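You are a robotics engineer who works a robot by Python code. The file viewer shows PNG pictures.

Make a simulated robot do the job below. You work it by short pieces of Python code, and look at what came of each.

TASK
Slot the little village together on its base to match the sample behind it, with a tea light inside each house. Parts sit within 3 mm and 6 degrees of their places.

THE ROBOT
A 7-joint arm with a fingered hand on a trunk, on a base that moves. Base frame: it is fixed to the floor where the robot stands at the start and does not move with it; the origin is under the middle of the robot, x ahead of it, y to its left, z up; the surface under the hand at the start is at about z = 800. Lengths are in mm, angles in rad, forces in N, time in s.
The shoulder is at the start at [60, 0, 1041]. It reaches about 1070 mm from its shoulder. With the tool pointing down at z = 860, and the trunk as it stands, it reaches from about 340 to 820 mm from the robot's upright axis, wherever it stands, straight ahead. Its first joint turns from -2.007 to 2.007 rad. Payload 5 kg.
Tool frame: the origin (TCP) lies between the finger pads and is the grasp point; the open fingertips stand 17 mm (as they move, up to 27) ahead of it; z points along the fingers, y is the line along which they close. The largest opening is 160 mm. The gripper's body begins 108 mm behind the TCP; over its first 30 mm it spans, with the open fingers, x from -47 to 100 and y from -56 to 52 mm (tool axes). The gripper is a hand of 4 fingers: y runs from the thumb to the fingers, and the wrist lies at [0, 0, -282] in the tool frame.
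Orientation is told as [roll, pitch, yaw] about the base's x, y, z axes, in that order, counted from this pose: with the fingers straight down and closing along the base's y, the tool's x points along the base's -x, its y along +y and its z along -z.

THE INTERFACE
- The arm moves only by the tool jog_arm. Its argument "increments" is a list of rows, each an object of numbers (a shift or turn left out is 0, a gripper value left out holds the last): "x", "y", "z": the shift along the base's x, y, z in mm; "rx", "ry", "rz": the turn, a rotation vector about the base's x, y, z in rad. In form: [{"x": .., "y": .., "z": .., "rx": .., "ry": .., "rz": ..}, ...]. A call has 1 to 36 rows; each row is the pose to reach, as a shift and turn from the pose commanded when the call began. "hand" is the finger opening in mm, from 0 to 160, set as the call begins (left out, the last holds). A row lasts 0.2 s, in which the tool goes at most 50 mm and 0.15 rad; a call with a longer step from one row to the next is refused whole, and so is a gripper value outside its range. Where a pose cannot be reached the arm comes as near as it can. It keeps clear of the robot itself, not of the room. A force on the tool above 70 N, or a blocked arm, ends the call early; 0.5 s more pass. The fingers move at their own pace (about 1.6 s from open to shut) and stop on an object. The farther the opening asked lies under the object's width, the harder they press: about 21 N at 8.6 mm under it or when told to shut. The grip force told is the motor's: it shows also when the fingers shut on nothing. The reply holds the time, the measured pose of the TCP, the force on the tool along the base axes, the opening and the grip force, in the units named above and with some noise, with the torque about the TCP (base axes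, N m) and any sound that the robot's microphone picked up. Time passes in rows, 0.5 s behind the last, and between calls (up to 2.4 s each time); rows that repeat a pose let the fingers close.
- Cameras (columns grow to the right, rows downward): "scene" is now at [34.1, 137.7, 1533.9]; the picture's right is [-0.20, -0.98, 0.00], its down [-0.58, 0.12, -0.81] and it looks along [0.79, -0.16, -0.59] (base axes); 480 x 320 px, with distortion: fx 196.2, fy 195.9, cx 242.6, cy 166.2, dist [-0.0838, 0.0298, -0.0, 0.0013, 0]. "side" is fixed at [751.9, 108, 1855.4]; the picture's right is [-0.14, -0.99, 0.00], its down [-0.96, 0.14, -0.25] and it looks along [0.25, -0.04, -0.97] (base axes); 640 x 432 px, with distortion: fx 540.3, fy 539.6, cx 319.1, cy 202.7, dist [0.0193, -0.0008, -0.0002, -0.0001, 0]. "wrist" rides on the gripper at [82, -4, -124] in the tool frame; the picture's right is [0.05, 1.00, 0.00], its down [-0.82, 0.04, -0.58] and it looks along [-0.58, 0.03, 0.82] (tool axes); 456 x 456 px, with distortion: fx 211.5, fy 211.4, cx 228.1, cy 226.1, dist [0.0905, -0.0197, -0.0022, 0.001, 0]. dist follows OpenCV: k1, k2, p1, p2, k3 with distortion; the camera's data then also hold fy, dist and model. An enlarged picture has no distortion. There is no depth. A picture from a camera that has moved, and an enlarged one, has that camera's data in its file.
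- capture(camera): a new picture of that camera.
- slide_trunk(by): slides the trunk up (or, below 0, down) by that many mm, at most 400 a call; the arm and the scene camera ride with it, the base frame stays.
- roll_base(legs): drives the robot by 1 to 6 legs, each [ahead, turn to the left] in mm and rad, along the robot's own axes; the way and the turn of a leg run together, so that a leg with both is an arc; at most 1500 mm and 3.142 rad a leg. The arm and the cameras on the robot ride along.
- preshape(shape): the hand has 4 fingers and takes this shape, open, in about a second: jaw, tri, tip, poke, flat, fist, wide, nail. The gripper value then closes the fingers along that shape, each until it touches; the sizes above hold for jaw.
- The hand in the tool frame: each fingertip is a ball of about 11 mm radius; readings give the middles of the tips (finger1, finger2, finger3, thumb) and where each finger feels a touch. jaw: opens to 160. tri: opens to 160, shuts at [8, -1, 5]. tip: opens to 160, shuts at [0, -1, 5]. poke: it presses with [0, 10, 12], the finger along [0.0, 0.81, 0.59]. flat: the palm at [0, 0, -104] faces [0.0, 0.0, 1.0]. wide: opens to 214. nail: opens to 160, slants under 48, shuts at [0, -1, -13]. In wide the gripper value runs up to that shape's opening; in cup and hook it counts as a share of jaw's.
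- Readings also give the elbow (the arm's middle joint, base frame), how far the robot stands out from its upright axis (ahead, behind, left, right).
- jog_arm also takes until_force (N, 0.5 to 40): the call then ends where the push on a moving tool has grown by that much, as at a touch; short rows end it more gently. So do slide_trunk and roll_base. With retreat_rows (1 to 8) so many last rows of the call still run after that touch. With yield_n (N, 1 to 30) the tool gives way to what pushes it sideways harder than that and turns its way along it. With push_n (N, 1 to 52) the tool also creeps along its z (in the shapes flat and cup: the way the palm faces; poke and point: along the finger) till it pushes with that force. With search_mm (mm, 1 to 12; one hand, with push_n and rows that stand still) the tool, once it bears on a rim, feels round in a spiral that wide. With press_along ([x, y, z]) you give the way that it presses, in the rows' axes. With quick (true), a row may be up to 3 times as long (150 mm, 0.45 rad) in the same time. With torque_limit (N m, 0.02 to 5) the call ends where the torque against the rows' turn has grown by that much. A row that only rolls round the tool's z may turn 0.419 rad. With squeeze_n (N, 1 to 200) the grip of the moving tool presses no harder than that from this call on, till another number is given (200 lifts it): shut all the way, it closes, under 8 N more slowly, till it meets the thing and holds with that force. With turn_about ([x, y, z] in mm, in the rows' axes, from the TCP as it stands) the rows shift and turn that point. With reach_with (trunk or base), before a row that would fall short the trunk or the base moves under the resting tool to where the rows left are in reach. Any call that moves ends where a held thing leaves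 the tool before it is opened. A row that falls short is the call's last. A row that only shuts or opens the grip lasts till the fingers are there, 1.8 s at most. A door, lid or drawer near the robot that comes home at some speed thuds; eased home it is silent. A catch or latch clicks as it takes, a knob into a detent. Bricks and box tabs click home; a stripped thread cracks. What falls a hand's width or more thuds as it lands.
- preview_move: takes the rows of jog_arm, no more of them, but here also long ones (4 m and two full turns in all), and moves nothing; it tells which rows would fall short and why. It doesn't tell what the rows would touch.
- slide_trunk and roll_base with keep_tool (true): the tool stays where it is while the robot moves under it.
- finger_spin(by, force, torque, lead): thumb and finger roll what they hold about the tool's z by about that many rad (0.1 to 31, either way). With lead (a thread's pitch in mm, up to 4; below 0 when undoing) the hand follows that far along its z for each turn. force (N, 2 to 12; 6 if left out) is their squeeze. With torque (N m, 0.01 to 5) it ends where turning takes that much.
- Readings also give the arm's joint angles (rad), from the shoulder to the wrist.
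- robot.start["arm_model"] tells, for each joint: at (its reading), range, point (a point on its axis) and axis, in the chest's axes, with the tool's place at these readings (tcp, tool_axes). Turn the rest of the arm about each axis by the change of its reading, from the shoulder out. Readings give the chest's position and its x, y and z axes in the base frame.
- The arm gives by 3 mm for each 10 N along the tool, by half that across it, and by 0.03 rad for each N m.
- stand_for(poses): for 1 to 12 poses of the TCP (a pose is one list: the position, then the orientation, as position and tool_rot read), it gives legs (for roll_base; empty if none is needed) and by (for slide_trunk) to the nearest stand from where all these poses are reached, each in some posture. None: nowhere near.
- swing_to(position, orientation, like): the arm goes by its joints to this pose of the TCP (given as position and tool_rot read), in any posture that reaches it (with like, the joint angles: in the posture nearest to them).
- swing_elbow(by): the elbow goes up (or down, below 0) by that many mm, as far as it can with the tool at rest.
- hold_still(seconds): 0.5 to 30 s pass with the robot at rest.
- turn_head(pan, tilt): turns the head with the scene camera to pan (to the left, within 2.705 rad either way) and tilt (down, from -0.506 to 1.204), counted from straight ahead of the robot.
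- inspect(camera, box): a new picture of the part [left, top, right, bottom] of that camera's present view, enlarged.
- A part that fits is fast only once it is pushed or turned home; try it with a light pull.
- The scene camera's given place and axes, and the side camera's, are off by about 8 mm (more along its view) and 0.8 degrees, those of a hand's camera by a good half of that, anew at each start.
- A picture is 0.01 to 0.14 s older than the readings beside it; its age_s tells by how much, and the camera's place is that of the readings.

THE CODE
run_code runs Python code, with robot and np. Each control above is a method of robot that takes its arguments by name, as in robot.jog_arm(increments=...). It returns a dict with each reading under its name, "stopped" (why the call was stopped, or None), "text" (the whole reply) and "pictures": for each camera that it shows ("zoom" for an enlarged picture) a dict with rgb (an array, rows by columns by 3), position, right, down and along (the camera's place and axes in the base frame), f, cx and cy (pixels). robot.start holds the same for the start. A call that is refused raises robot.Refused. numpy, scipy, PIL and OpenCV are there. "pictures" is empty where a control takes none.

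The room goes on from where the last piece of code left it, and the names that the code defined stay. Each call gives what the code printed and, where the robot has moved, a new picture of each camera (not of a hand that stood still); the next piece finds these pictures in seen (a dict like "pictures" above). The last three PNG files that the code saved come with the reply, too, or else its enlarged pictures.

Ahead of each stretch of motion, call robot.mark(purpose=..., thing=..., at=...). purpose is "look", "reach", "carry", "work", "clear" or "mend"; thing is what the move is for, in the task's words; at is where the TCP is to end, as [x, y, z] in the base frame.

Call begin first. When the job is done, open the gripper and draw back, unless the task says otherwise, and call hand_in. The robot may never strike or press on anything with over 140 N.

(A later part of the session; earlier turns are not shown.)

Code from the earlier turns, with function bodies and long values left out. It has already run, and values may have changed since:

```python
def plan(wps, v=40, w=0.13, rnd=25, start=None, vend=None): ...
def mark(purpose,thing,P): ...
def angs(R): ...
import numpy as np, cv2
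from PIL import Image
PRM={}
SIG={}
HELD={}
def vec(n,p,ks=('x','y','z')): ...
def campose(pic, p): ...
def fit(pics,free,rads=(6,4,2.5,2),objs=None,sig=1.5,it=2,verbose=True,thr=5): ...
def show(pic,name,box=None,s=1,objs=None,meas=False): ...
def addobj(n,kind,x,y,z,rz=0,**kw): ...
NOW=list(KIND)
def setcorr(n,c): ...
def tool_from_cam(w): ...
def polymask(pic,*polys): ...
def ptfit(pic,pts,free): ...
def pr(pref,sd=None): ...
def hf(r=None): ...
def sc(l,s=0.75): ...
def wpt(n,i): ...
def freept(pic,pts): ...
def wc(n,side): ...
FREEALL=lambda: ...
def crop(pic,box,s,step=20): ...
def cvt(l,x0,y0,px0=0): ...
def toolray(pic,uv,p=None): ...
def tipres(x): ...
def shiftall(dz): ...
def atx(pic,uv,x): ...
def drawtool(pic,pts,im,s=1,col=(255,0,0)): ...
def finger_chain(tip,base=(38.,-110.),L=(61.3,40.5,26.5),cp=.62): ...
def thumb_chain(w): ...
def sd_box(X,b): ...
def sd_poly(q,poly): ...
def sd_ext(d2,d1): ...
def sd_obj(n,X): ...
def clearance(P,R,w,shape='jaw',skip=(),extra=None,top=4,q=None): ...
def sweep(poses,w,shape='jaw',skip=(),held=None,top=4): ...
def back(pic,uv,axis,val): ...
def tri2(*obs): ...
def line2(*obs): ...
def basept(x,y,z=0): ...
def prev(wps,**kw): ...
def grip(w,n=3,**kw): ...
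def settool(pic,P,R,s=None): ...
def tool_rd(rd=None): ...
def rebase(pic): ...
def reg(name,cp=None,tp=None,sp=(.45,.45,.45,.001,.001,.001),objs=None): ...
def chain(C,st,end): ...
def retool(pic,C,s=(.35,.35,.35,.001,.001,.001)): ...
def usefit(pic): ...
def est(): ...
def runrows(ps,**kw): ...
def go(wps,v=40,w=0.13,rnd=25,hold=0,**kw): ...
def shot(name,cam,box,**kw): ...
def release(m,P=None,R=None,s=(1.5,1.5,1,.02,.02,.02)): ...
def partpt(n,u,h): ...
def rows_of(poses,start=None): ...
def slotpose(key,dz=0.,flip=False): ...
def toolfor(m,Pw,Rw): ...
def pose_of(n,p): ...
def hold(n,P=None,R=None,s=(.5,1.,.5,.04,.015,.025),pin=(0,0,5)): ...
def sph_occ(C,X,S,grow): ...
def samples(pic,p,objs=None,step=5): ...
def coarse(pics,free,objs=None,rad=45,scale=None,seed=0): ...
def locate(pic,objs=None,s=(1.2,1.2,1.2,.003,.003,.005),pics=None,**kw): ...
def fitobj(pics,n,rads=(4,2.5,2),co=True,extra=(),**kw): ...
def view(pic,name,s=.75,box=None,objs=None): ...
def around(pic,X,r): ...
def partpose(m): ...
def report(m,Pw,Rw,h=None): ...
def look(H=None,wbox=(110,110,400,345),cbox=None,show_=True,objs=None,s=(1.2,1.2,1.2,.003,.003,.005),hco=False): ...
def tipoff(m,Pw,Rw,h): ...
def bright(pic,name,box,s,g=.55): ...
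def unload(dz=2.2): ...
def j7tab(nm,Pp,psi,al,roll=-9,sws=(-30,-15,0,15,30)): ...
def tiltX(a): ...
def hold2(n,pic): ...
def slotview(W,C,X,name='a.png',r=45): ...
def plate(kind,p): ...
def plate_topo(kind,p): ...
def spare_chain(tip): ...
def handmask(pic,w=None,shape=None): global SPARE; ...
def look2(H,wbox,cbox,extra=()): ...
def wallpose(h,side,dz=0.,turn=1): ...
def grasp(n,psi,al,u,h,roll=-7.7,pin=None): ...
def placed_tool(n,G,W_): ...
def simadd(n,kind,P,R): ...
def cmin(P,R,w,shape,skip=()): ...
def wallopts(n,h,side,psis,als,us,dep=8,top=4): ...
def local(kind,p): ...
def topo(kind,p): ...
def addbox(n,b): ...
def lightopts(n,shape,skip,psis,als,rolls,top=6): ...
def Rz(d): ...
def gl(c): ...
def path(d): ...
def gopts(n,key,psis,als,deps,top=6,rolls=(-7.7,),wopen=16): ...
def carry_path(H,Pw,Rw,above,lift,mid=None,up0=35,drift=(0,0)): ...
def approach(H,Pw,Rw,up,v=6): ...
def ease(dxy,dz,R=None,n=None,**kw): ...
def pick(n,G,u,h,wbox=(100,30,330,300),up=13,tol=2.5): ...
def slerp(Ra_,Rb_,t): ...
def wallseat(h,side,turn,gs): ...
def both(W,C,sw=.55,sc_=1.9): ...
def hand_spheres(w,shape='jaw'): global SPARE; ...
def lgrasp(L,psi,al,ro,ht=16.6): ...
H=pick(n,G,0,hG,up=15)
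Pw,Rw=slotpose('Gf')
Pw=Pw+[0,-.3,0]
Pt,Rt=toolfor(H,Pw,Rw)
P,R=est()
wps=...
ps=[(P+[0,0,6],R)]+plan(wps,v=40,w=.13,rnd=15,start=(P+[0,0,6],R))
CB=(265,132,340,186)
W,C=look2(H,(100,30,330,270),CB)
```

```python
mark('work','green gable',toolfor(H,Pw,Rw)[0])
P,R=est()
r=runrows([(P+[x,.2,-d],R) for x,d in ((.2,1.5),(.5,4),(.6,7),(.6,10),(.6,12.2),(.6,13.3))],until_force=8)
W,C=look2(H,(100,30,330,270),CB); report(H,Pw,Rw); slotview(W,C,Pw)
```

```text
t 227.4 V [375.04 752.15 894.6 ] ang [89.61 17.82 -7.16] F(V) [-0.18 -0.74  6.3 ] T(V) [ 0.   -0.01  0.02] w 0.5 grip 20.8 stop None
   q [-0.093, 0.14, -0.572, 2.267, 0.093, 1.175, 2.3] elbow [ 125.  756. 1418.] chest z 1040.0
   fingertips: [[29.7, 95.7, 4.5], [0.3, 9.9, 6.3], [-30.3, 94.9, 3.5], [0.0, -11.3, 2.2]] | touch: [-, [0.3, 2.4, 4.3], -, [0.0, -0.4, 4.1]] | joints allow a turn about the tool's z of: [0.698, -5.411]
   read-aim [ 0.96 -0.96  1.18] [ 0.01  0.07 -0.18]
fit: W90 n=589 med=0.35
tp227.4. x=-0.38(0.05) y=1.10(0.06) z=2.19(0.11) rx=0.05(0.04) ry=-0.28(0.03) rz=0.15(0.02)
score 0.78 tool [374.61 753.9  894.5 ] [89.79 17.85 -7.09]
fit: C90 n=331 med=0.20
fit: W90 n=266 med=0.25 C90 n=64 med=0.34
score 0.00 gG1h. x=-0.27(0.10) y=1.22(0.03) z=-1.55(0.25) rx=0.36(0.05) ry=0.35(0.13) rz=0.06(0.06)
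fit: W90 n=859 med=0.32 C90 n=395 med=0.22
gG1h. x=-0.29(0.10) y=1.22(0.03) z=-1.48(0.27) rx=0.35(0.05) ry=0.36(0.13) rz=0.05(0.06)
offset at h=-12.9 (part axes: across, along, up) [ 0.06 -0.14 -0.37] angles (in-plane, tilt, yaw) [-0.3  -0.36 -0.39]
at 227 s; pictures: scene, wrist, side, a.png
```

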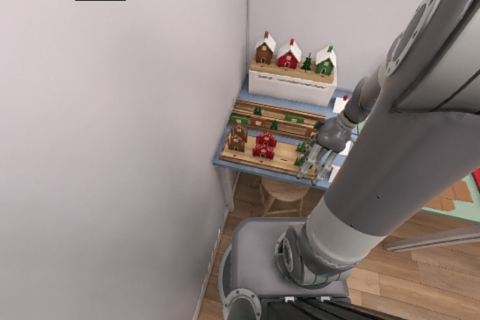

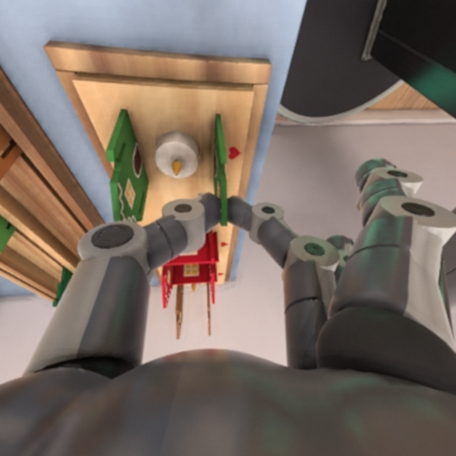

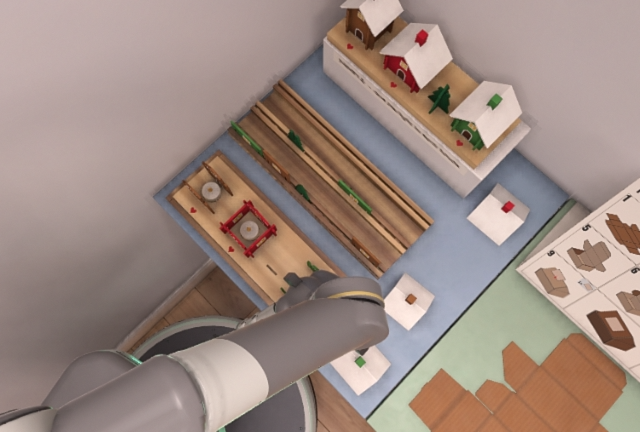

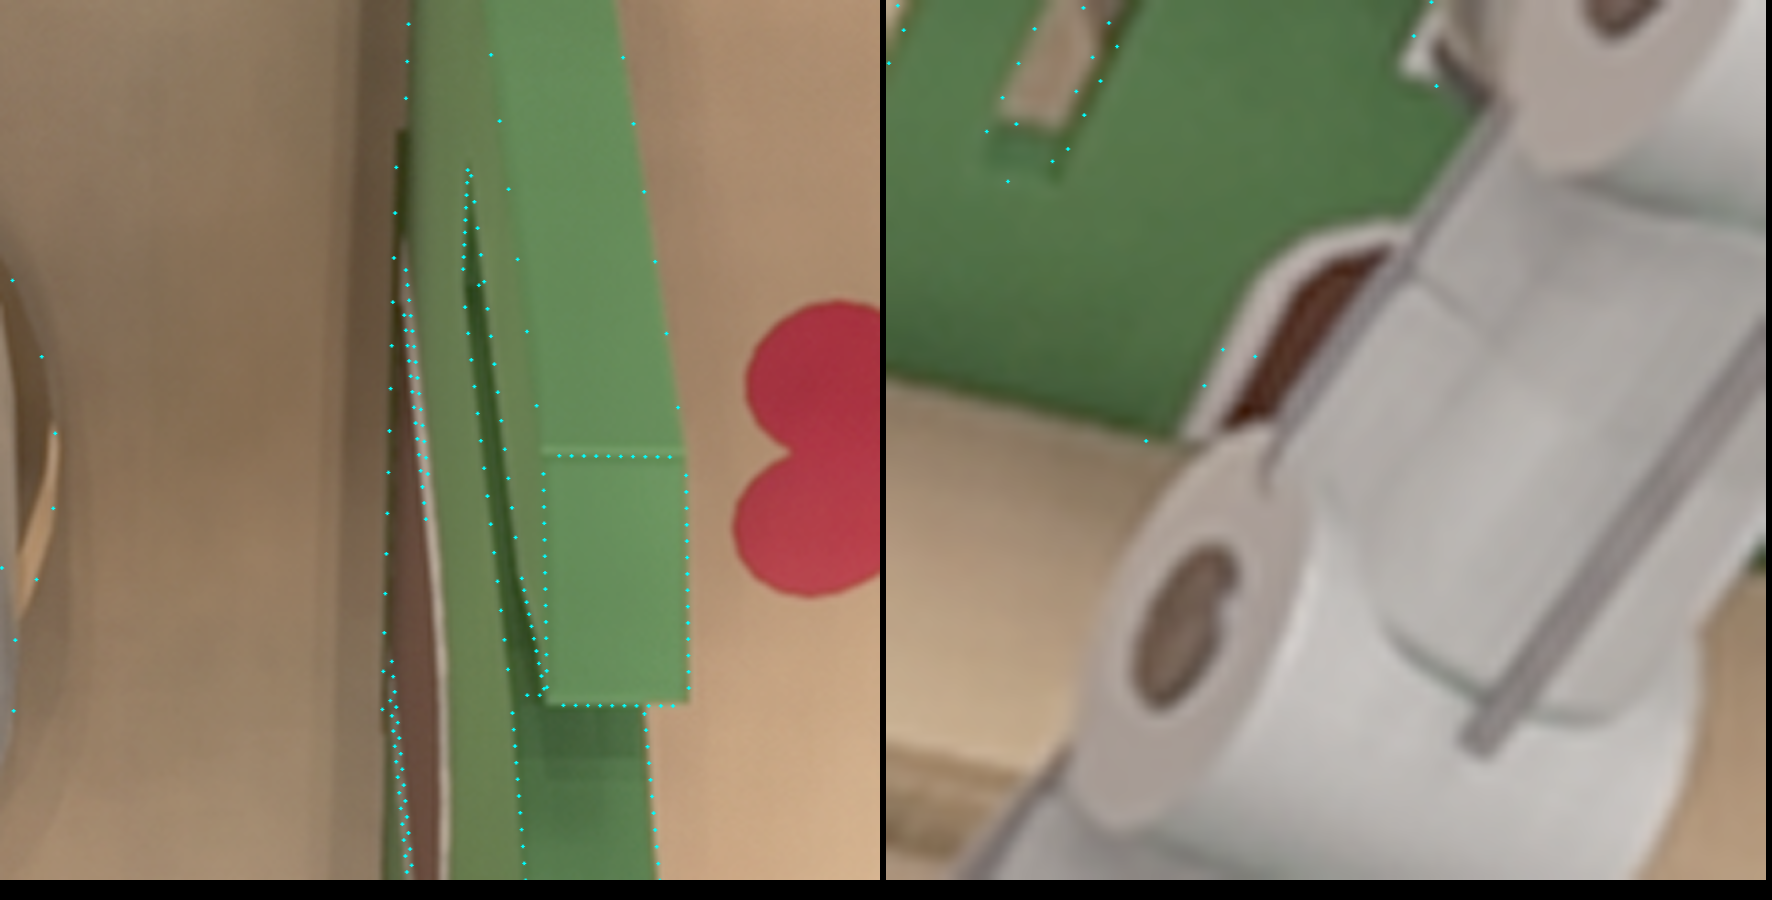

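```python
gp=release(H,*slotpose('Gf'),s=(.4,.4,.3,.01,.005,.01)); unload(1.6)
P,R=est()
mark('clear','green gable',P+[0,0,25])
r=runrows([(P+[0,0,.5],R),(P+[0,0,1.5],R),(P+[0,0,8],R),(P+[0,0,23],R)],hand=18)
pcs=look(None,wbox=(100,30,330,300),objs=[m for m in NOW if m!=gp]); fitobj(pcs,gp,co=False); print(vec(gp,PRM)-slotpose('Gf')[0]); view(pcs[0],'a.png',.5)
for side in (1,-1):
    wallopts('wG2','G',side,(-270,-90),(-10,0,10),(-8,0,8),dep=7,top=5)
    wallopts('wG1','G',side,(-270,-90),(-30,-24,-18,8,12,16,22),(-10,0,10),dep=7,top=7)
```

```text
t 229.9 V [374.05 753.01 915.8 ] ang [89.44 17.59 -7.16] F(V) [ 0.09 -1.06 -0.9 ] T(V) [-0.01 -0.03  0.04] w 17.6 grip 0.0 stop None
   q [-0.103, 0.091, -0.576, 2.25, 0.031, 1.23, 2.334] elbow [ 107.  749. 1424.] chest z 1039.9
   fingertips: [[30.0, 123.2, -13.9], [0.1, 18.5, 5.3], [-30.3, 124.8, -14.6], [0.3, -22.3, 4.1]] | joints allow a turn about the tool's z of: [0.698, -5.411]
   read-aim [-0.14 -1.44 -0.37] [-0.2   0.11 -0.26]
fit: W91 n=1104 med=0.35
tp229.9. x=-1.36(0.04) y=0.36(0.04) z=0.65(0.07) rx=-0.02(0.02) ry=-0.29(0.03) rz=0.11(0.01)
score 0.82 tool [373.63 753.16 915.97] [89.76 17.77 -7.08]
fit: W91 n=338 med=0.24
score 0.00 gG1p. x=373.29(0.03) y=754.53(0.15) z=820.14(0.21) rx=-0.11(0.14) ry=-0.09(0.04) rz=-0.29(0.04)
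[ 0.06 -0.43  0.01]
wG2 G 1
   (5.7, -270, -10, 8, 1, -180, (12.7, 'rail2', 'th.2'), (5.7, 'l1p', 'f+0.2'))
   (5.7, -90, -10, -8, -1, -180, (12.4, 'rail2', 'th.2'), (5.7, 'l1p', 'f+0.2'))
   (5.6, -270, 0, 8, 1, -180, (12.6, 'rail2', 'th.2'), (5.6, 'l1p', 'f+0.2'))
   (5.6, -90, 0, -8, -1, -180, (12.4, 'rail2', 'th.2'), (5.6, 'l1p', 'f+0.2'))
   (5.5, -270, 10, 8, 1, -180, (12.7, 'rail2', 'th.2'), (5.5, 'l1p', 'f+0.2'))
wG1 G 1
   (5.9, -90, -24, 10, -1, -180, (6.0, 'wall', 'cam'), (5.9, 'l1p', 'f+0.2'))
   (4.6, -90, -30, 10, -1, -180, (6.1, 'tA', 'f-30.j1'), (4.6, 'gG1p', 'f+0.j1'))
   (3.2, -90, -24, 0, -1, -180, (4.0, 'tA', 'f-30.1'), (3.2, 'gG1p', 'f+0.1'))
   (-1.4, -90, -18, -10, -1, -180, (2.2, 'tA', 'f-30.1'), (-1.4, 'gG1p', 'f+0.1'))
   (-1.4, -90, -18, 0, -1, -180, (-1.4, 'wall', 'cam'), (4.1, 'l1p', 'f+0.2'))
   (-2.1, -90, -30, 0, -1, -180, (-2.1, 'tA', 'f-30.1'), (-1.3, 'gG1p', 'f+0.1'))
   (-3.7, -90, -18, -10, 1, 0, (2.2, 'tA', 'f-30.1'), (-3.7, 'wR1p', 'f-30.2'))
wG2 G -1
   (5.2, -90, 10, 8, 1, 0, (12.4, 'rail2', 'th.2'), (5.2, 'l1p', 'f+0.2'))
   (5.1, -270, -10, -8, -1, 0, (12.7, 'rail2', 'th.2'), (5.1, 'l1p', 'f+0.2'))
   (5.1, -270, 0, -8, -1, 0, (9.0, 'wB2', 'f+30.j2'), (5.1, 'l1p', 'f+0.2'))
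   (5.1, -90, -10, 8, 1, 0, (12.4, 'rail2', 'th.2'), (5.1, 'l1p', 'f+0.2'))
   (5.1, -90, 0, 8, 1, 0, (12.4, 'rail2', 'th.2'), (5.1, 'l1p', 'f+0.2'))
wG1 G -1
   (5.7, -90, -24, 10, 1, 0, (6.0, 'wall', 'cam'), (5.7, 'l1p', 'f+0.2'))
   (4.8, -90, -30, 10, 1, 0, (6.1, 'tA', 'f-30.j1'), (4.8, 'gG2p', 'f+0.j1'))
   (3.4, -90, -24, 0, 1, 0, (4.0, 'tA', 'f-30.1'), (3.4, 'gG2p', 'f+0.1'))
   (2.0, -90, -30, 10, -1, -180, (6.1, 'tA', 'f-30.j1'), (2.0, 'l1p', 'th.2'))
   (2.0, -90, -24, 10, -1, -180, (6.0, 'wall', 'cam'), (2.0, 'l1p', 'th.2'))
   (-0.2, -90, -24, 0, -1, -180, (4.0, 'tA', 'f-30.1'), (-0.2, 'l1p', 'th.2'))
   (-1.0, -90, -18, -10, -1, -180, (2.2, 'tA', 'f-30.1'), (-1.0, 'gG1p', 'th.j2'))
at 230 s; pictures: scene, wrist, side, a.png
```

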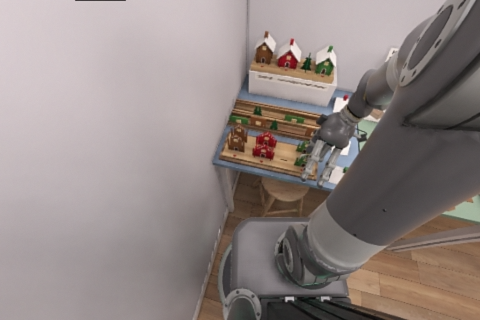

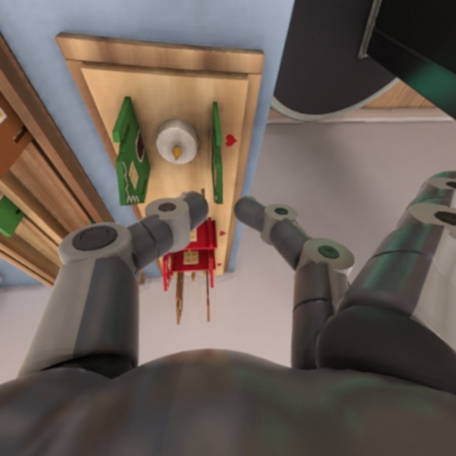

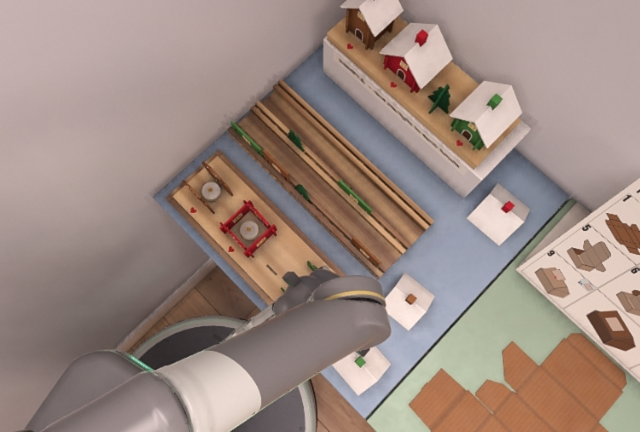

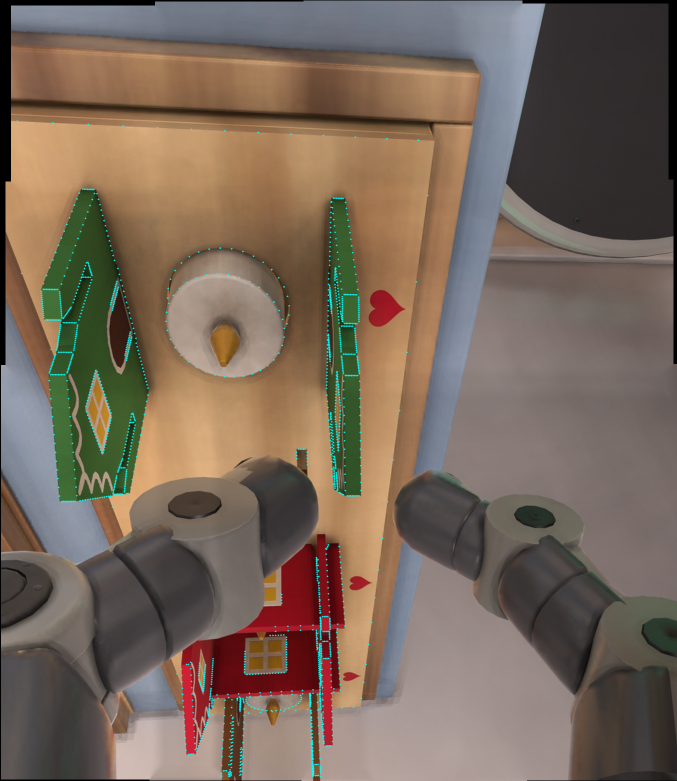

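```python
n='wG2'; hW=PRM['wG.H']-7
for al in (-10,0,8):
  for u in (-10,0,8,12):
    G=grasp(n,-270,al,u,hW,-7.3); T=placed_tool(n,G,wallpose('G',-1,0,1))
    print(al,u,min(cmin(*G,18,'tipO',(n,)),cmin(*G,1,'tipU',(n,))),clearance(*T,1,'tipU',skip=(n,),top=3),clearance(*T,11,'tipO',skip=(n,),top=2))
print(sd_obj('l1p',vec('l1p',PRM)+np.array([[10,0,z] for z in (20,25,30,35,40,45)],float)))
```

```text
-10 -10 (12.9, 'rail2', 'th.2') [(4.8, 'l1p', 'th.2'), (9.3, 'gG2p', 'th.j2'), (17.9, 'rG', 'f-30.2')] [(1.7, 'l1p', 'th.2'), (9.2, 'gG2p', 'th.2')]
-10 0 (12.9, 'rail2', 'th.2') [(2.8, 'l1p', 'th.2'), (12.6, 'gG1p', 'th.j2'), (17.7, 'rG', 'f-30.2')] [(-0.4, 'l1p', 'th.2'), (12.6, 'gG1p', 'th.j2')]
-10 8 (12.9, 'rail2', 'th.2') [(4.3, 'l1p', 'th.2'), (4.6, 'gG1p', 'th.j2'), (19.4, 'rG', 'f-30.2')] [(1.1, 'l1p', 'th.2'), (4.6, 'gG1p', 'th.j2')]
-10 12 (12.9, 'rail2', 'th.2') [(0.6, 'gG1p', 'th.j2'), (6.1, 'l1p', 'th.2'), (21.0, 'rG', 'f-30.2')] [(0.6, 'gG1p', 'th.j2'), (2.9, 'l1p', 'th.2')]
0 -10 (7.7, 'wB2', 'f+30.j2') [(4.8, 'l1p', 'th.2'), (7.8, 'gG2p', 'th.j2'), (22.3, 'rG', 'f-30.2')] [(1.7, 'l1p', 'th.2'), (7.8, 'gG2p', 'th.j2')]
0 0 (12.9, 'rail2', 'th.2') [(2.8, 'l1p', 'th.2'), (17.6, 'gG1p', 'th.j2'), (17.8, 'gG2p', 'th.j2')] [(-0.4, 'l1p', 'th.2'), (17.5, 'gG1p', 'th.j2')]
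0 8 (12.9, 'rail2', 'th.2') [(4.3, 'l1p', 'th.2'), (9.6, 'gG1p', 'th.j2'), (22.6, 'rG', 'f-30.2')] [(1.1, 'l1p', 'th.2'), (9.5, 'gG1p', 'th.j2')]
0 12 (12.9, 'rail2', 'th.2') [(5.6, 'gG1p', 'th.j2'), (6.0, 'l1p', 'th.2'), (23.6, 'rG', 'f-30.2')] [(3.0, 'l1p', 'th.2'), (5.5, 'gG1p', 'th.j2')]
8 -10 (3.6, 'wB2', 'f+30.j2') [(3.7, 'gG2p', 'th.j2'), (4.8, 'l1p', 'th.2'), (25.6, 'rG', 'f-30.2')] [(1.6, 'l1p', 'th.2'), (3.7, 'gG2p', 'th.j2')]
8 0 (10.6, 'wB2', 'f+30.j2') [(2.8, 'l1p', 'th.2'), (13.7, 'gG2p', 'th.j2'), (18.9, 'gG1p', 'th.j2')] [(-0.4, 'l1p', 'th.2'), (13.7, 'gG2p', 'th.j2')]
8 8 (12.9, 'rail2', 'th.2') [(4.3, 'l1p', 'th.2'), (10.9, 'gG1p', 'th.j2'), (21.7, 'gG2p', 'th.j2')] [(1.2, 'l1p', 'th.2'), (10.8, 'gG1p', 'th.j2')]
8 12 (12.9, 'rail2', 'th.2') [(6.0, 'l1p', 'th.2'), (6.9, 'gG1p', 'th.j2'), (25.7, 'gG2p', 'th.j2')] [(3.1, 'l1p', 'th.2'), (6.8, 'gG1p', 'th.j2')]
[ 3.97  6.08  6.1   6.42  9.28 13.45]
at 230 s; pictures: none, as the robot has not moved
```

```python
G=grasp(n,-270,11,12,hW,-7.3); Pg,Rg=G; P,R=est()
wps=[(P+[0,0,22],R),(P+[40,10,40],R),(Pg+[-70,-25,100],Rg),(Pg+[0,0,62],Rg),(Pg+[0,0,27],Rg)]
ps=plan(wps,v=5,w=.02,rnd=15,start=(P,R)); c=sweep(ps[1:],18,'tipO',top=6); print(c)
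assert c[0][0]>8
mark('reach','green wall',Pg)
r=go(wps,v=42,rnd=15)
pcs=look(None,wbox=(100,30,330,300),objs=[m for m in NOW if m!=n]); fitobj(pcs,n,co=False); view(pcs[0],'a.png',0.5)
G=grasp(n,-270,11,12,hW,-7.3); Pg,Rg=G; print(est()[0]-Pg)
```

```text
[(9.0, 'gG1p', 'th.2', 0), (13.7, 'wG2', 'th.2', 62), (32.0, 'gG2p', 'th.2', 9), (39.2, 'rail2', 'th.2', 62), (42.2, 'wB2', 'f+30.j2', 62), (42.9, 'rail3', 'th.2', 62)]
t 232.3 V [601.57 830.6  878.7 ] ang [90.01 11.06 -7.45] F(V) [-1.08  0.05  0.2 ] T(V) [-0.02 -0.04  0.  ] w 17.6 grip 0.1 stop None
   q [-0.127, 0.653, -0.457, 1.546, 0.098, 1.405, 2.473] elbow [ 288.  825. 1325.] chest z 1039.9
   fingertips: [[30.3, 125.0, -15.3], [0.1, 18.5, 5.3], [-30.3, 124.8, -14.6], [0.3, -22.3, 4.1]] | joints allow a turn about the tool's z of: [1.745, -6.283]
   read-aim [2.21 1.03 0.84] [ 0.06  0.38 -0.04]
fit: W92 n=366 med=0.30
tp232.3. x=1.12(0.13) y=2.43(0.10) z=0.51(0.27) rx=0.03(0.10) ry=0.02(0.08) rz=0.23(0.04)
score 0.75 tool [601.74 831.   876.9 ] [90.17 11.04 -7.37]
fit: W92 n=153 med=0.20
score 0.00 wG2. x=598.11(0.07) y=817.79(0.15) z=802.28(0.24) rx=0.03(0.10) ry=-0.24(0.10) rz=0.09(0.05)
[ 2.61  2.17 26.9 ]
at 232 s; pictures: scene, wrist, side, a.png
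```

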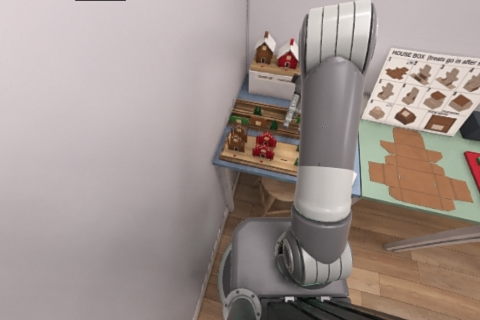

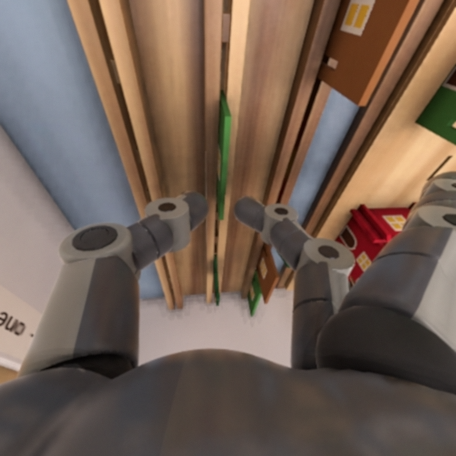

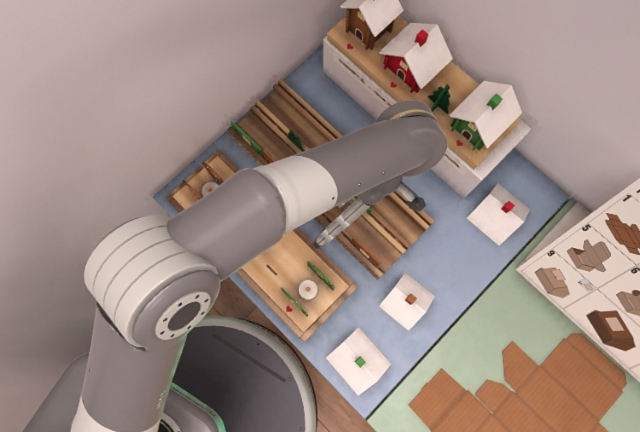

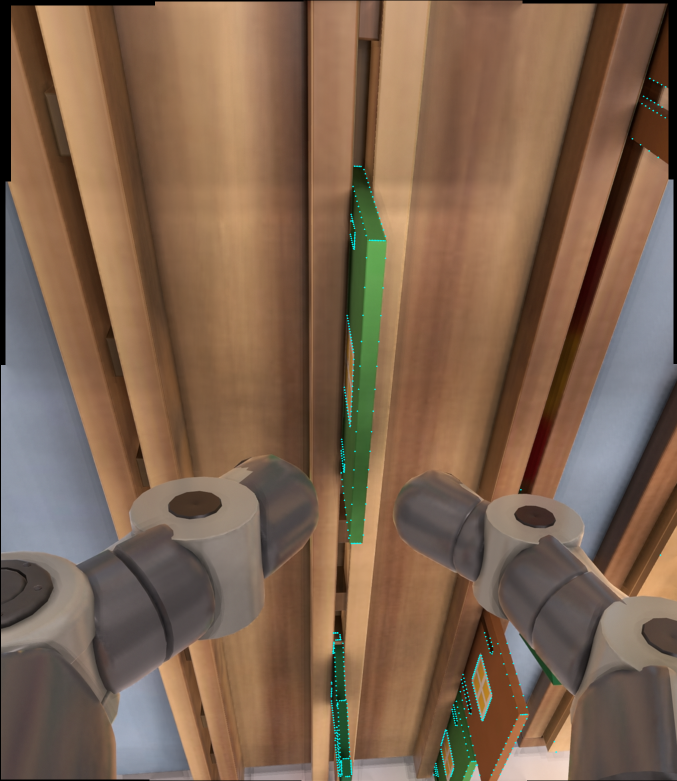

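```python
H=pick(n,G,12,hW)
Pw,Rw=wallseat('G',-1,1,('gG1p','gG2p')); Pw=Pw+[0,-.1,0]; Pt,Rt=toolfor(H,Pw,Rw); P,R=est(); print(Pt,angs(Rt))
wps=[(P+[0,0,30],R),(P+[-3,-3,80],R),(P+[-45,-40,112],slerp(R,Rt,.25)),(Pt+[55,-12,112],slerp(R,Rt,.85)),(Pt+[5,-6,98],Rt),(Pt+[0,-2,70],Rt)]
ps=plan(wps,v=5,w=.02,rnd=15,start=est()); c=sweep(ps[6:],1,'tipU',held=H,top=10); print(c)
```

```text
t 233.5 V [598.33 827.4  851.2 ] ang [90.01 11.17 -7.45] F(V) [ 0.  -0.5 -0.6] T(V) [-0.02  0.03  0.05] w 17.6 grip 0.0 stop None
   q [-0.122, 0.679, -0.452, 1.58, 0.143, 1.339, 2.466] elbow [ 294.  827. 1320.] chest z 1039.9
   fingertips: [[30.3, 125.0, -15.3], [0.1, 18.5, 5.3], [-30.3, 124.8, -14.6], [0.3, -22.3, 4.1]] | joints allow a turn about the tool's z of: [1.745, -6.283]
   read-aim [-1.07 -2.1   0.69] [ 0.08  0.38 -0.04]
fit: W93 n=384 med=0.27
tp233.5. x=0.16(0.03) y=1.90(0.07) z=1.14(0.13) rx=0.10(0.05) ry=0.23(0.06) rz=0.27(0.01)
score 0.81 tool [598.16 828.3  850.62] [90.13 11.1  -7.27]
pinch error [-0.98 -0.53  0.63]
t 234.8 V [600.5  828.15 850.3 ] ang [90.07 11.   -7.28] F(V) [ 0.76 -0.32 -0.3 ] T(V) [-0.01 -0.04  0.05] w 0.2 grip 20.5 stop None
   q [-0.122, 0.681, -0.452, 1.576, 0.143, 1.34, 2.468] elbow [ 295.  829. 1318.] chest z 1039.9
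   mean force: [0.11, -0.22, 0.11] | fingertips: [[30.2, 118.6, -9.2], [-0.1, 9.8, 5.6], [-30.3, 118.2, -8.1], [-0.6, -11.5, 3.7]] | touch: [-, [0.1, 2.8, 4.5], -, [0.6, -1.6, 5.1]] | joints allow a turn about the tool's z of: [1.745, -6.283]
   read-aim [ 0.64 -1.56  0.11] [-0.08  0.05 -0.1 ]
fit: W94 n=169 med=0.26
tp234.8. x=0.17(0.21) y=1.93(0.16) z=1.11(0.41) rx=0.09(0.15) ry=0.25(0.13) rz=0.25(0.07)
score 0.82 tool [599.15 828.86 850.16] [90.1  11.09 -7.29]
fit: W94 n=142 med=0.20
score 0.82 wG2h. x=0.02(0.07) y=0.55(0.03) z=-0.88(0.21) rx=-0.07(0.09) ry=-0.49(0.09) rz=-0.05(0.05)
[0.03 0.02 0.16] [-0.48  0.16  0.82]
from gables [ 0.11 -0.43  0.02]
[396.17 731.28 867.07] [-179.84   10.57   -7.47]
[(8.1, 'gG1p', 'extra', 96), (8.1, 'gG2p', 'extra', 96), (14.2, 'rail2', 'extra', 0), (30.4, 'rackfloor', 'extra', 0), (32.7, 'wB2', 'f+30.j2', 0), (34.5, 'table', 'extra', 0), (39.5, 'tB', 'f-30.2', 0), (45.0, 'l1p', 'extra', 96), (52.4, 'rail3', 'extra', 0), (52.7, 'gR1p', 'f-30.2', 0)]
at 235 s; pictures: scene, wrist, side, a.png
```

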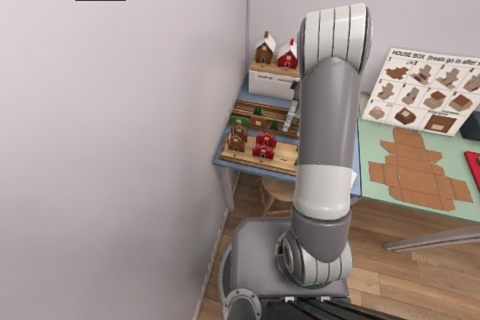

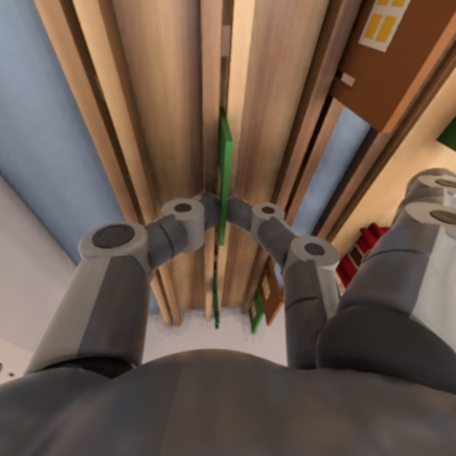

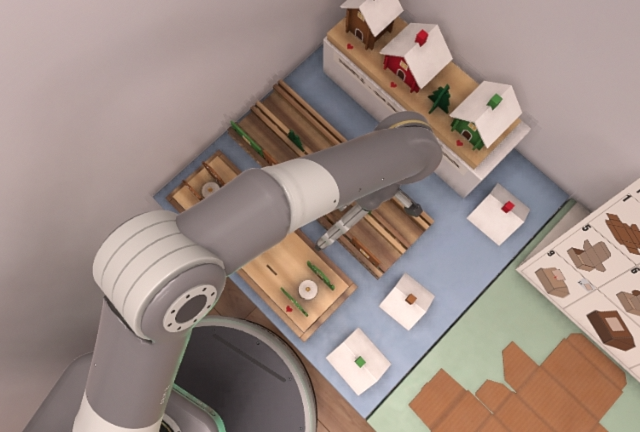

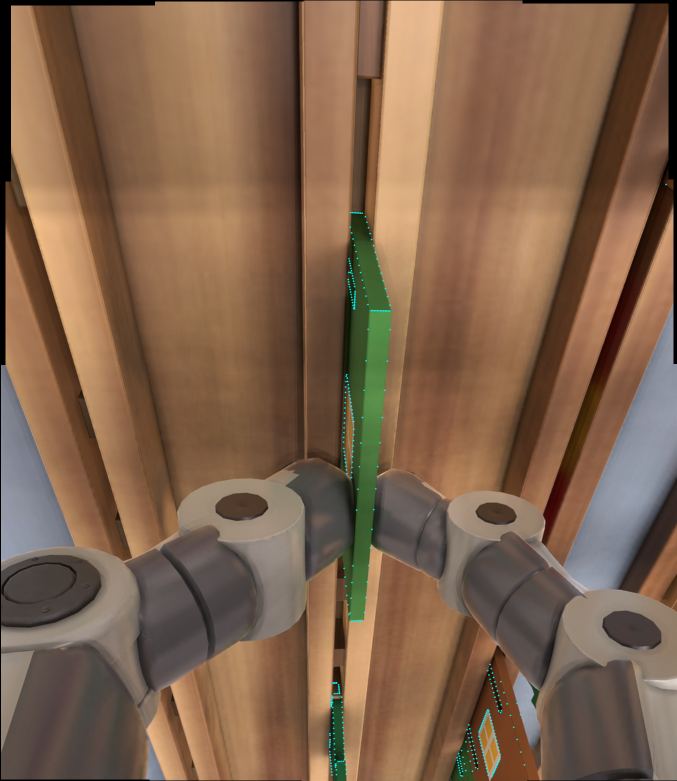

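```python
mark('carry','green wall',Pt)
ps=[(P+[0,0,6],R)]+plan(wps,v=40,w=.13,rnd=15,start=(P+[0,0,6],R))
r=runrows(ps)
CB=(268,125,345,184)
W,C=look2(H,(90,50,350,290),CB); report(H,Pw,Rw,0); both(W,C,.55)
```

```text
t 238.8 V [396.78 727.08 936.1 ] ang [-179.97   10.66   -7.28] F(V) [ 0.08 -0.06 -0.9 ] T(V) [-0.03 -0.    0.  ] w 0.2 grip 20.6 stop None
   q [-0.096, 0.106, -0.314, 2.131, -0.464, 1.297, 1.276] elbow [ 112.  762. 1418.] chest z 1039.9
   fingertips: [[29.8, 99.4, 3.2], [-0.1, 9.8, 5.6], [-29.6, 95.5, 4.0], [-0.6, -11.5, 3.7]] | touch: [-, [0.0, 2.2, 5.5], -, [-0.1, -1.1, 5.3]] | joints allow a turn about the tool's z of: [1.745, -4.189]
   read-aim [ 0.43 -2.36 -1.  ] [ 0.16  0.1  -0.19]
fit: W95 n=863 med=0.24
tp238.8. x=-1.31(0.04) y=1.08(0.04) z=0.06(0.06) rx=-0.23(0.02) ry=0.32(0.02) rz=0.24(0.01)
score 0.82 tool [394.69 728.43 936.02] [-179.84   10.79   -7.44]
fit: C95 n=486 med=0.18
fit: W95 n=163 med=0.18 C95 n=74 med=0.12
score 0.00 wG2h. x=0.02(0.08) y=0.75(0.03) z=-1.07(0.28) rx=-0.09(0.07) ry=-0.50(0.14) rz=-0.05(0.05)
fit: W95 n=1009 med=0.22 C95 n=557 med=0.18
wG2h. x=0.01(0.09) y=0.75(0.03) z=-1.07(0.29) rx=-0.09(0.07) ry=-0.50(0.14) rz=-0.05(0.05)
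offset at h=0.0 (part axes: across, along, up) [-3.01  1.64 69.11] angles (in-plane, tilt, yaw) [ 0.23 -0.   -0.  ]
at 239 s; pictures: scene, wrist, side, a.png
```

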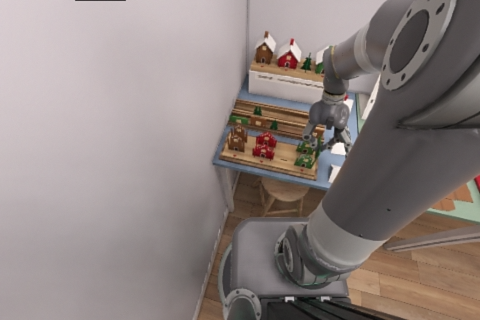

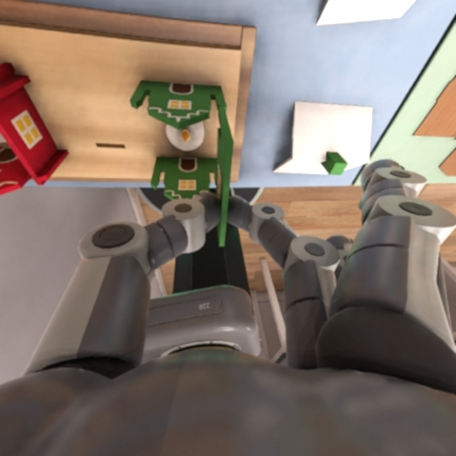

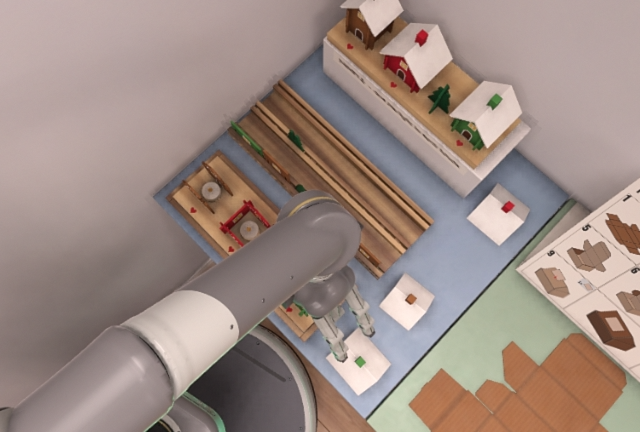

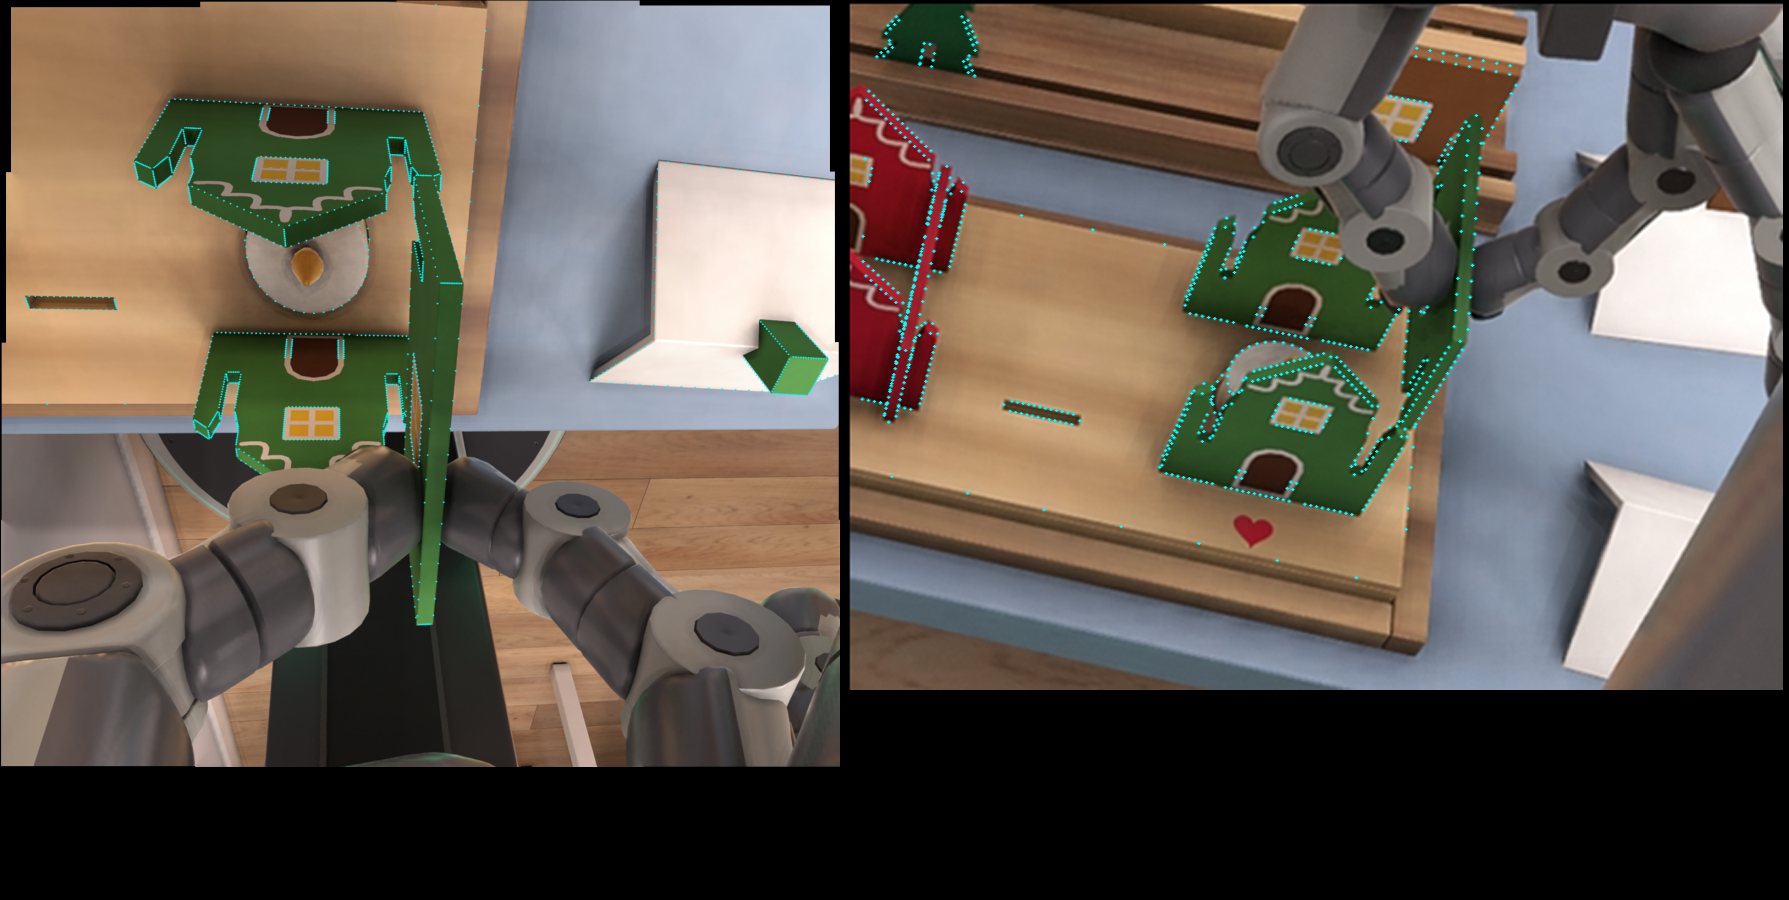

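```python
def wstep(H,Pw,Rw,zs,gain=.85,h=15,rot=False,**kw):
    P,R=est()
    if rot: Pt,Rt=toolfor(H,Pw,Rw); Pq=Pt+(P-Pt)*[1-gain,1-gain,0]
    else: Rt=R; Pq=P-tipoff(H,Pw,Rw,h)*[gain,gain,1]
    z0=P[2]-Pq[2]
    ps=[(P+(Pq-P)*[.6,.6,0]+[0,0,-min(1.5,(z0-zs[0])/2)],slerp(R,Rt,.6))]+[(Pq+[0,0,z],Rt) for z in zs]
    return runrows(ps,**kw)
r=wstep(H,Pw,Rw,(63,53,44,39))
W,C=look2(H,(90,50,350,290),CB); report(H,Pw,Rw,0); report(H,Pw,Rw,25); both(W,C,.55)
```

```text
t 240.1 V [398.29 729.45 907.  ] ang [179.97  10.31  -7.16] F(V) [ 0.56 -0.42  0.5 ] T(V) [ 0.02  0.03 -0.01] w 0.2 grip 20.9 stop None
   q [-0.091, 0.157, -0.311, 2.162, -0.415, 1.192, 1.309] elbow [ 130.  766. 1418.] chest z 1039.9
   fingertips: [[29.8, 99.4, 3.2], [-0.1, 9.8, 5.6], [-29.6, 95.5, 4.0], [-0.6, -11.5, 3.7]] | touch: [-, [-0.4, 2.3, 5.0], -, [0.1, -1.4, 4.3]] | joints allow a turn about the tool's z of: [1.745, -4.363]
   read-aim [ 2.33 -2.18  0.32] [ 0.23 -0.45 -0.22]
fit: W96 n=627 med=0.52
tp240.1. x=-0.23(0.04) y=1.23(0.03) z=0.20(0.06) rx=-0.53(0.03) ry=0.28(0.02) rz=0.36(0.02)
score 0.73 tool [397.11 731.14 906.05] [-179.78   10.75   -7.74]
fit: C96 n=420 med=0.31
fit: W96 n=179 med=0.15 C96 n=67 med=1.02
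score 0.00 wG2h. x=-0.09(0.09) y=0.77(0.03) z=-0.85(0.36) rx=0.11(0.07) ry=-0.25(0.11) rz=-0.14(0.04)
fit: W96 n=736 med=0.35 C96 n=471 med=0.34
wG2h. x=-0.12(0.08) y=0.76(0.03) z=-0.73(0.32) rx=0.12(0.07) ry=-0.23(0.10) rz=-0.13(0.05)
offset at h=0.0 (part axes: across, along, up) [-0.4  -0.82 38.92] angles (in-plane, tilt, yaw) [-0.06  0.06  0.2 ]
offset at h=25.0 (part axes: across, along, up) [-0.37 -0.8  38.92] angles (in-plane, tilt, yaw) [-0.06  0.06  0.2 ]
at 240 s; pictures: scene, wrist, side, a.png
```

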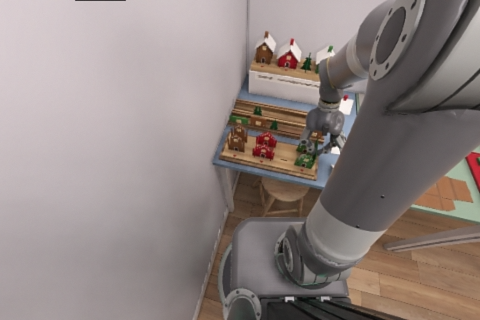

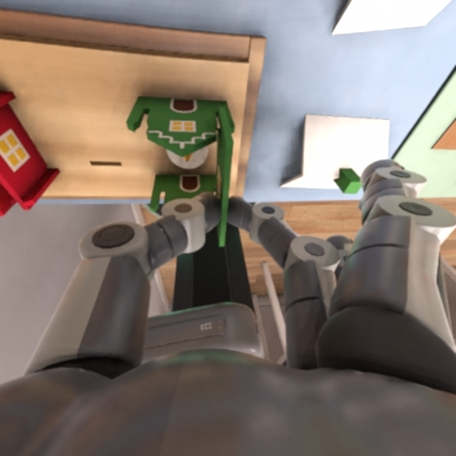

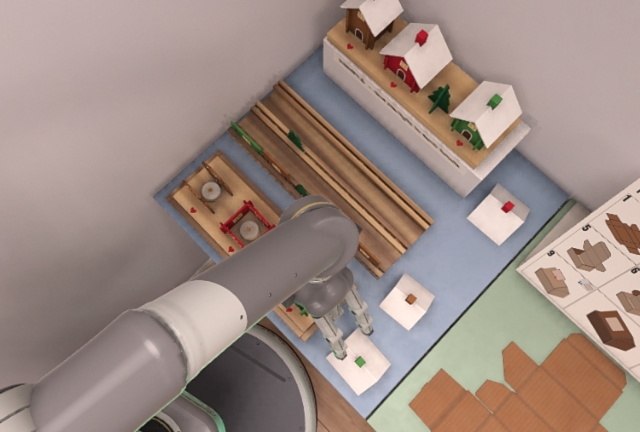

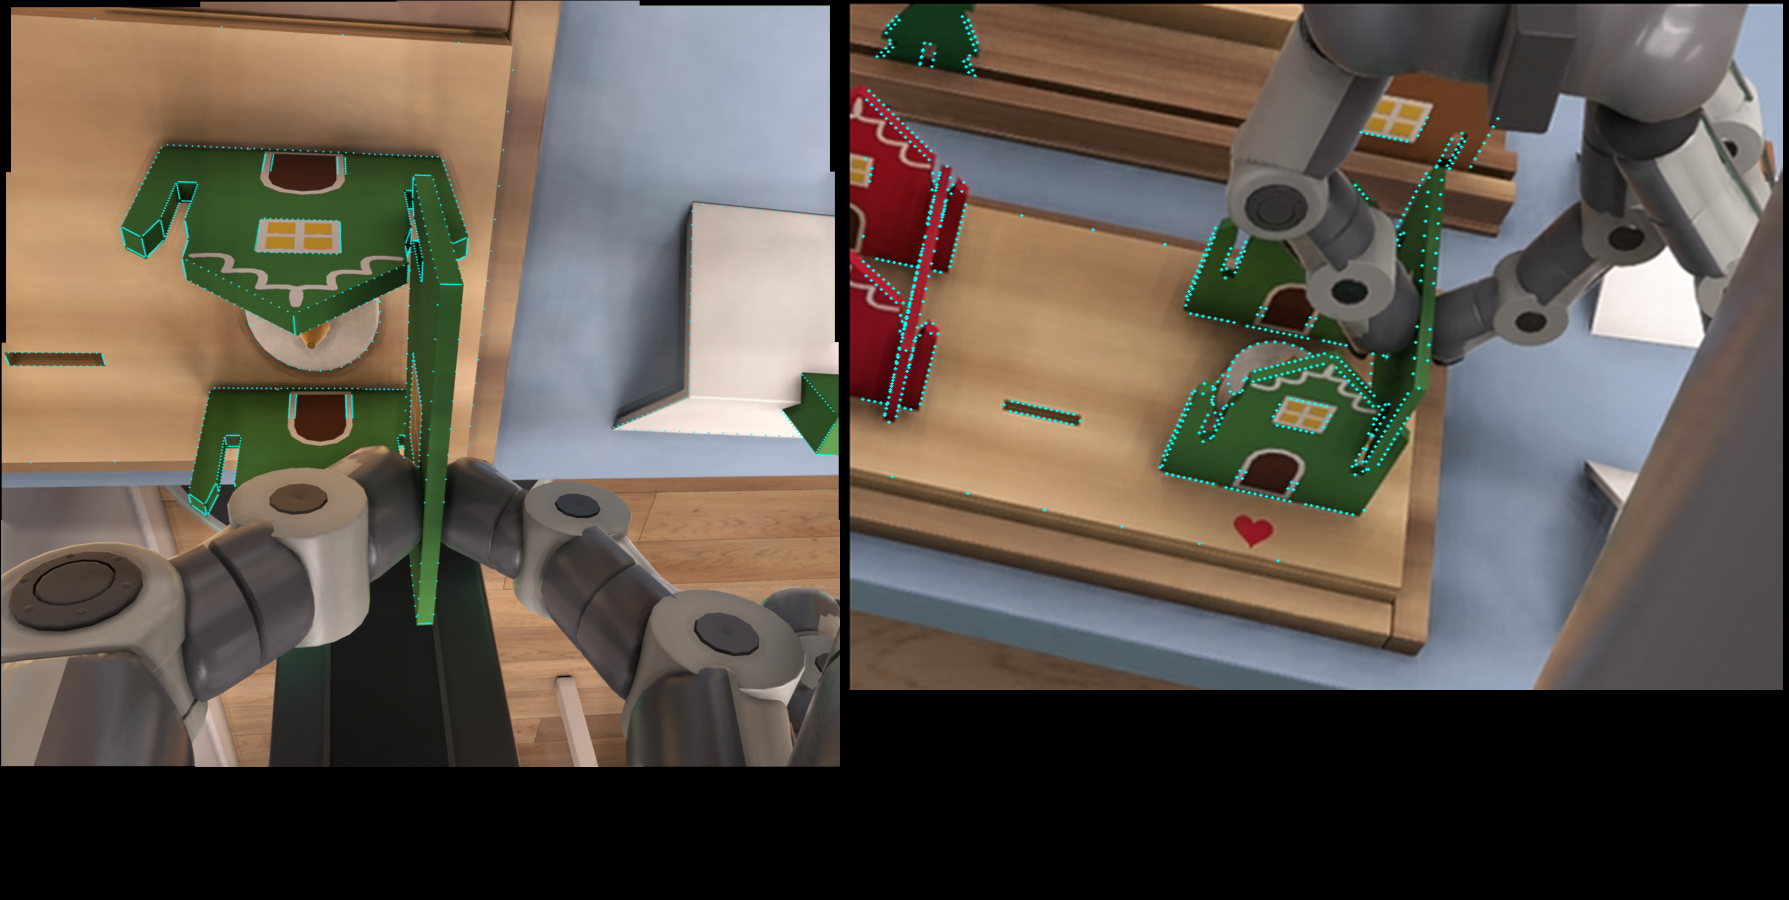

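```python
save_={k:PRM[k] for k in PRM if k.startswith(('gG1p.','gG2p.'))}
for g in ('gG1p','gG2p'):
    for k_,s_ in zip(('x','y','z','rx','ry','rz'),(.5,.5,.5,.02,.02,.01)): SIG[g+'.'+k_]=s_
locate(W,objs=[m for m in NOW if m not in HELD and m not in('gG1p','gG2p')])
sd=fit([W,C],[W['tp']+'.',H+'.','gG1p.','gG2p.','scene.x','scene.y','scene.z'],rads=(4,3,2,1.5)); usefit(W); pr([W['tp']+'.',H+'.','gG1p.','gG2p.'],sd); print(save_)
report(H,Pw,Rw,0)
a=view(W,None,1.3,(330,220,1000,900)); b=view(C,None,4.,(160,50,380,280)); Image.fromarray(np.hstack([cv2.copyMakeBorder(x,0,max(0,900-x.shape[0]),0,6,0)[:900] for x in (a,b)])).save('a.png')
```

```text
fit: W96 n=191 med=0.19
tp240.1. x=-0.59(0.12) y=0.22(0.11) z=0.25(0.09) rx=-0.07(0.05) ry=0.03(0.08) rz=0.11(0.03)
score 0.91 tool [396.75 730.13 906.1 ] [-179.94   10.51   -7.27]
fit: W96 n=857 med=0.14 C96 n=471 med=0.19
tp240.1. x=-0.51(0.12) y=0.28(0.10) z=0.22(0.09) rx=-0.10(0.05) ry=0.09(0.08) rz=0.12(0.03)
wG2h. x=-0.02(0.09) y=0.76(0.03) z=-1.24(0.28) rx=0.09(0.07) ry=-0.29(0.12) rz=-0.12(0.04)
gG1p. x=373.14(0.12) y=754.55(0.07) z=820.65(0.15) rx=0.71(0.12) ry=0.26(0.17) rz=-0.07(0.15)
gG2p. x=441.57(0.06) y=754.68(0.07) z=820.54(0.15) rx=0.80(0.07) ry=-0.03(0.09) rz=0.25(0.06)
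{'gG2p.x': 441.68461068043035, 'gG2p.y': 754.7349057713476, 'gG2p.z': 820.1619711739853, 'gG2p.rx': -0.0027443852329183385, 'gG2p.ry': -0.0007015748573847354, 'gG2p.rz': 0.003016777435876916, 'gG1p.x': 373.2857315449747, 'gG1p.y': 754.5325094740768, 'gG1p.z': 820.1377992625443, 'gG1p.rx': -0.0019232274050688418, 'gG1p.ry': -0.0015705071947306943, 'gG1p.rz': -0.005110012844476165}
offset at h=0.0 (part axes: across, along, up) [-1.   -0.81 39.41] angles (in-plane, tilt, yaw) [-0.19 -0.34 -0.06]
at 240 s; pictures: a.png
```

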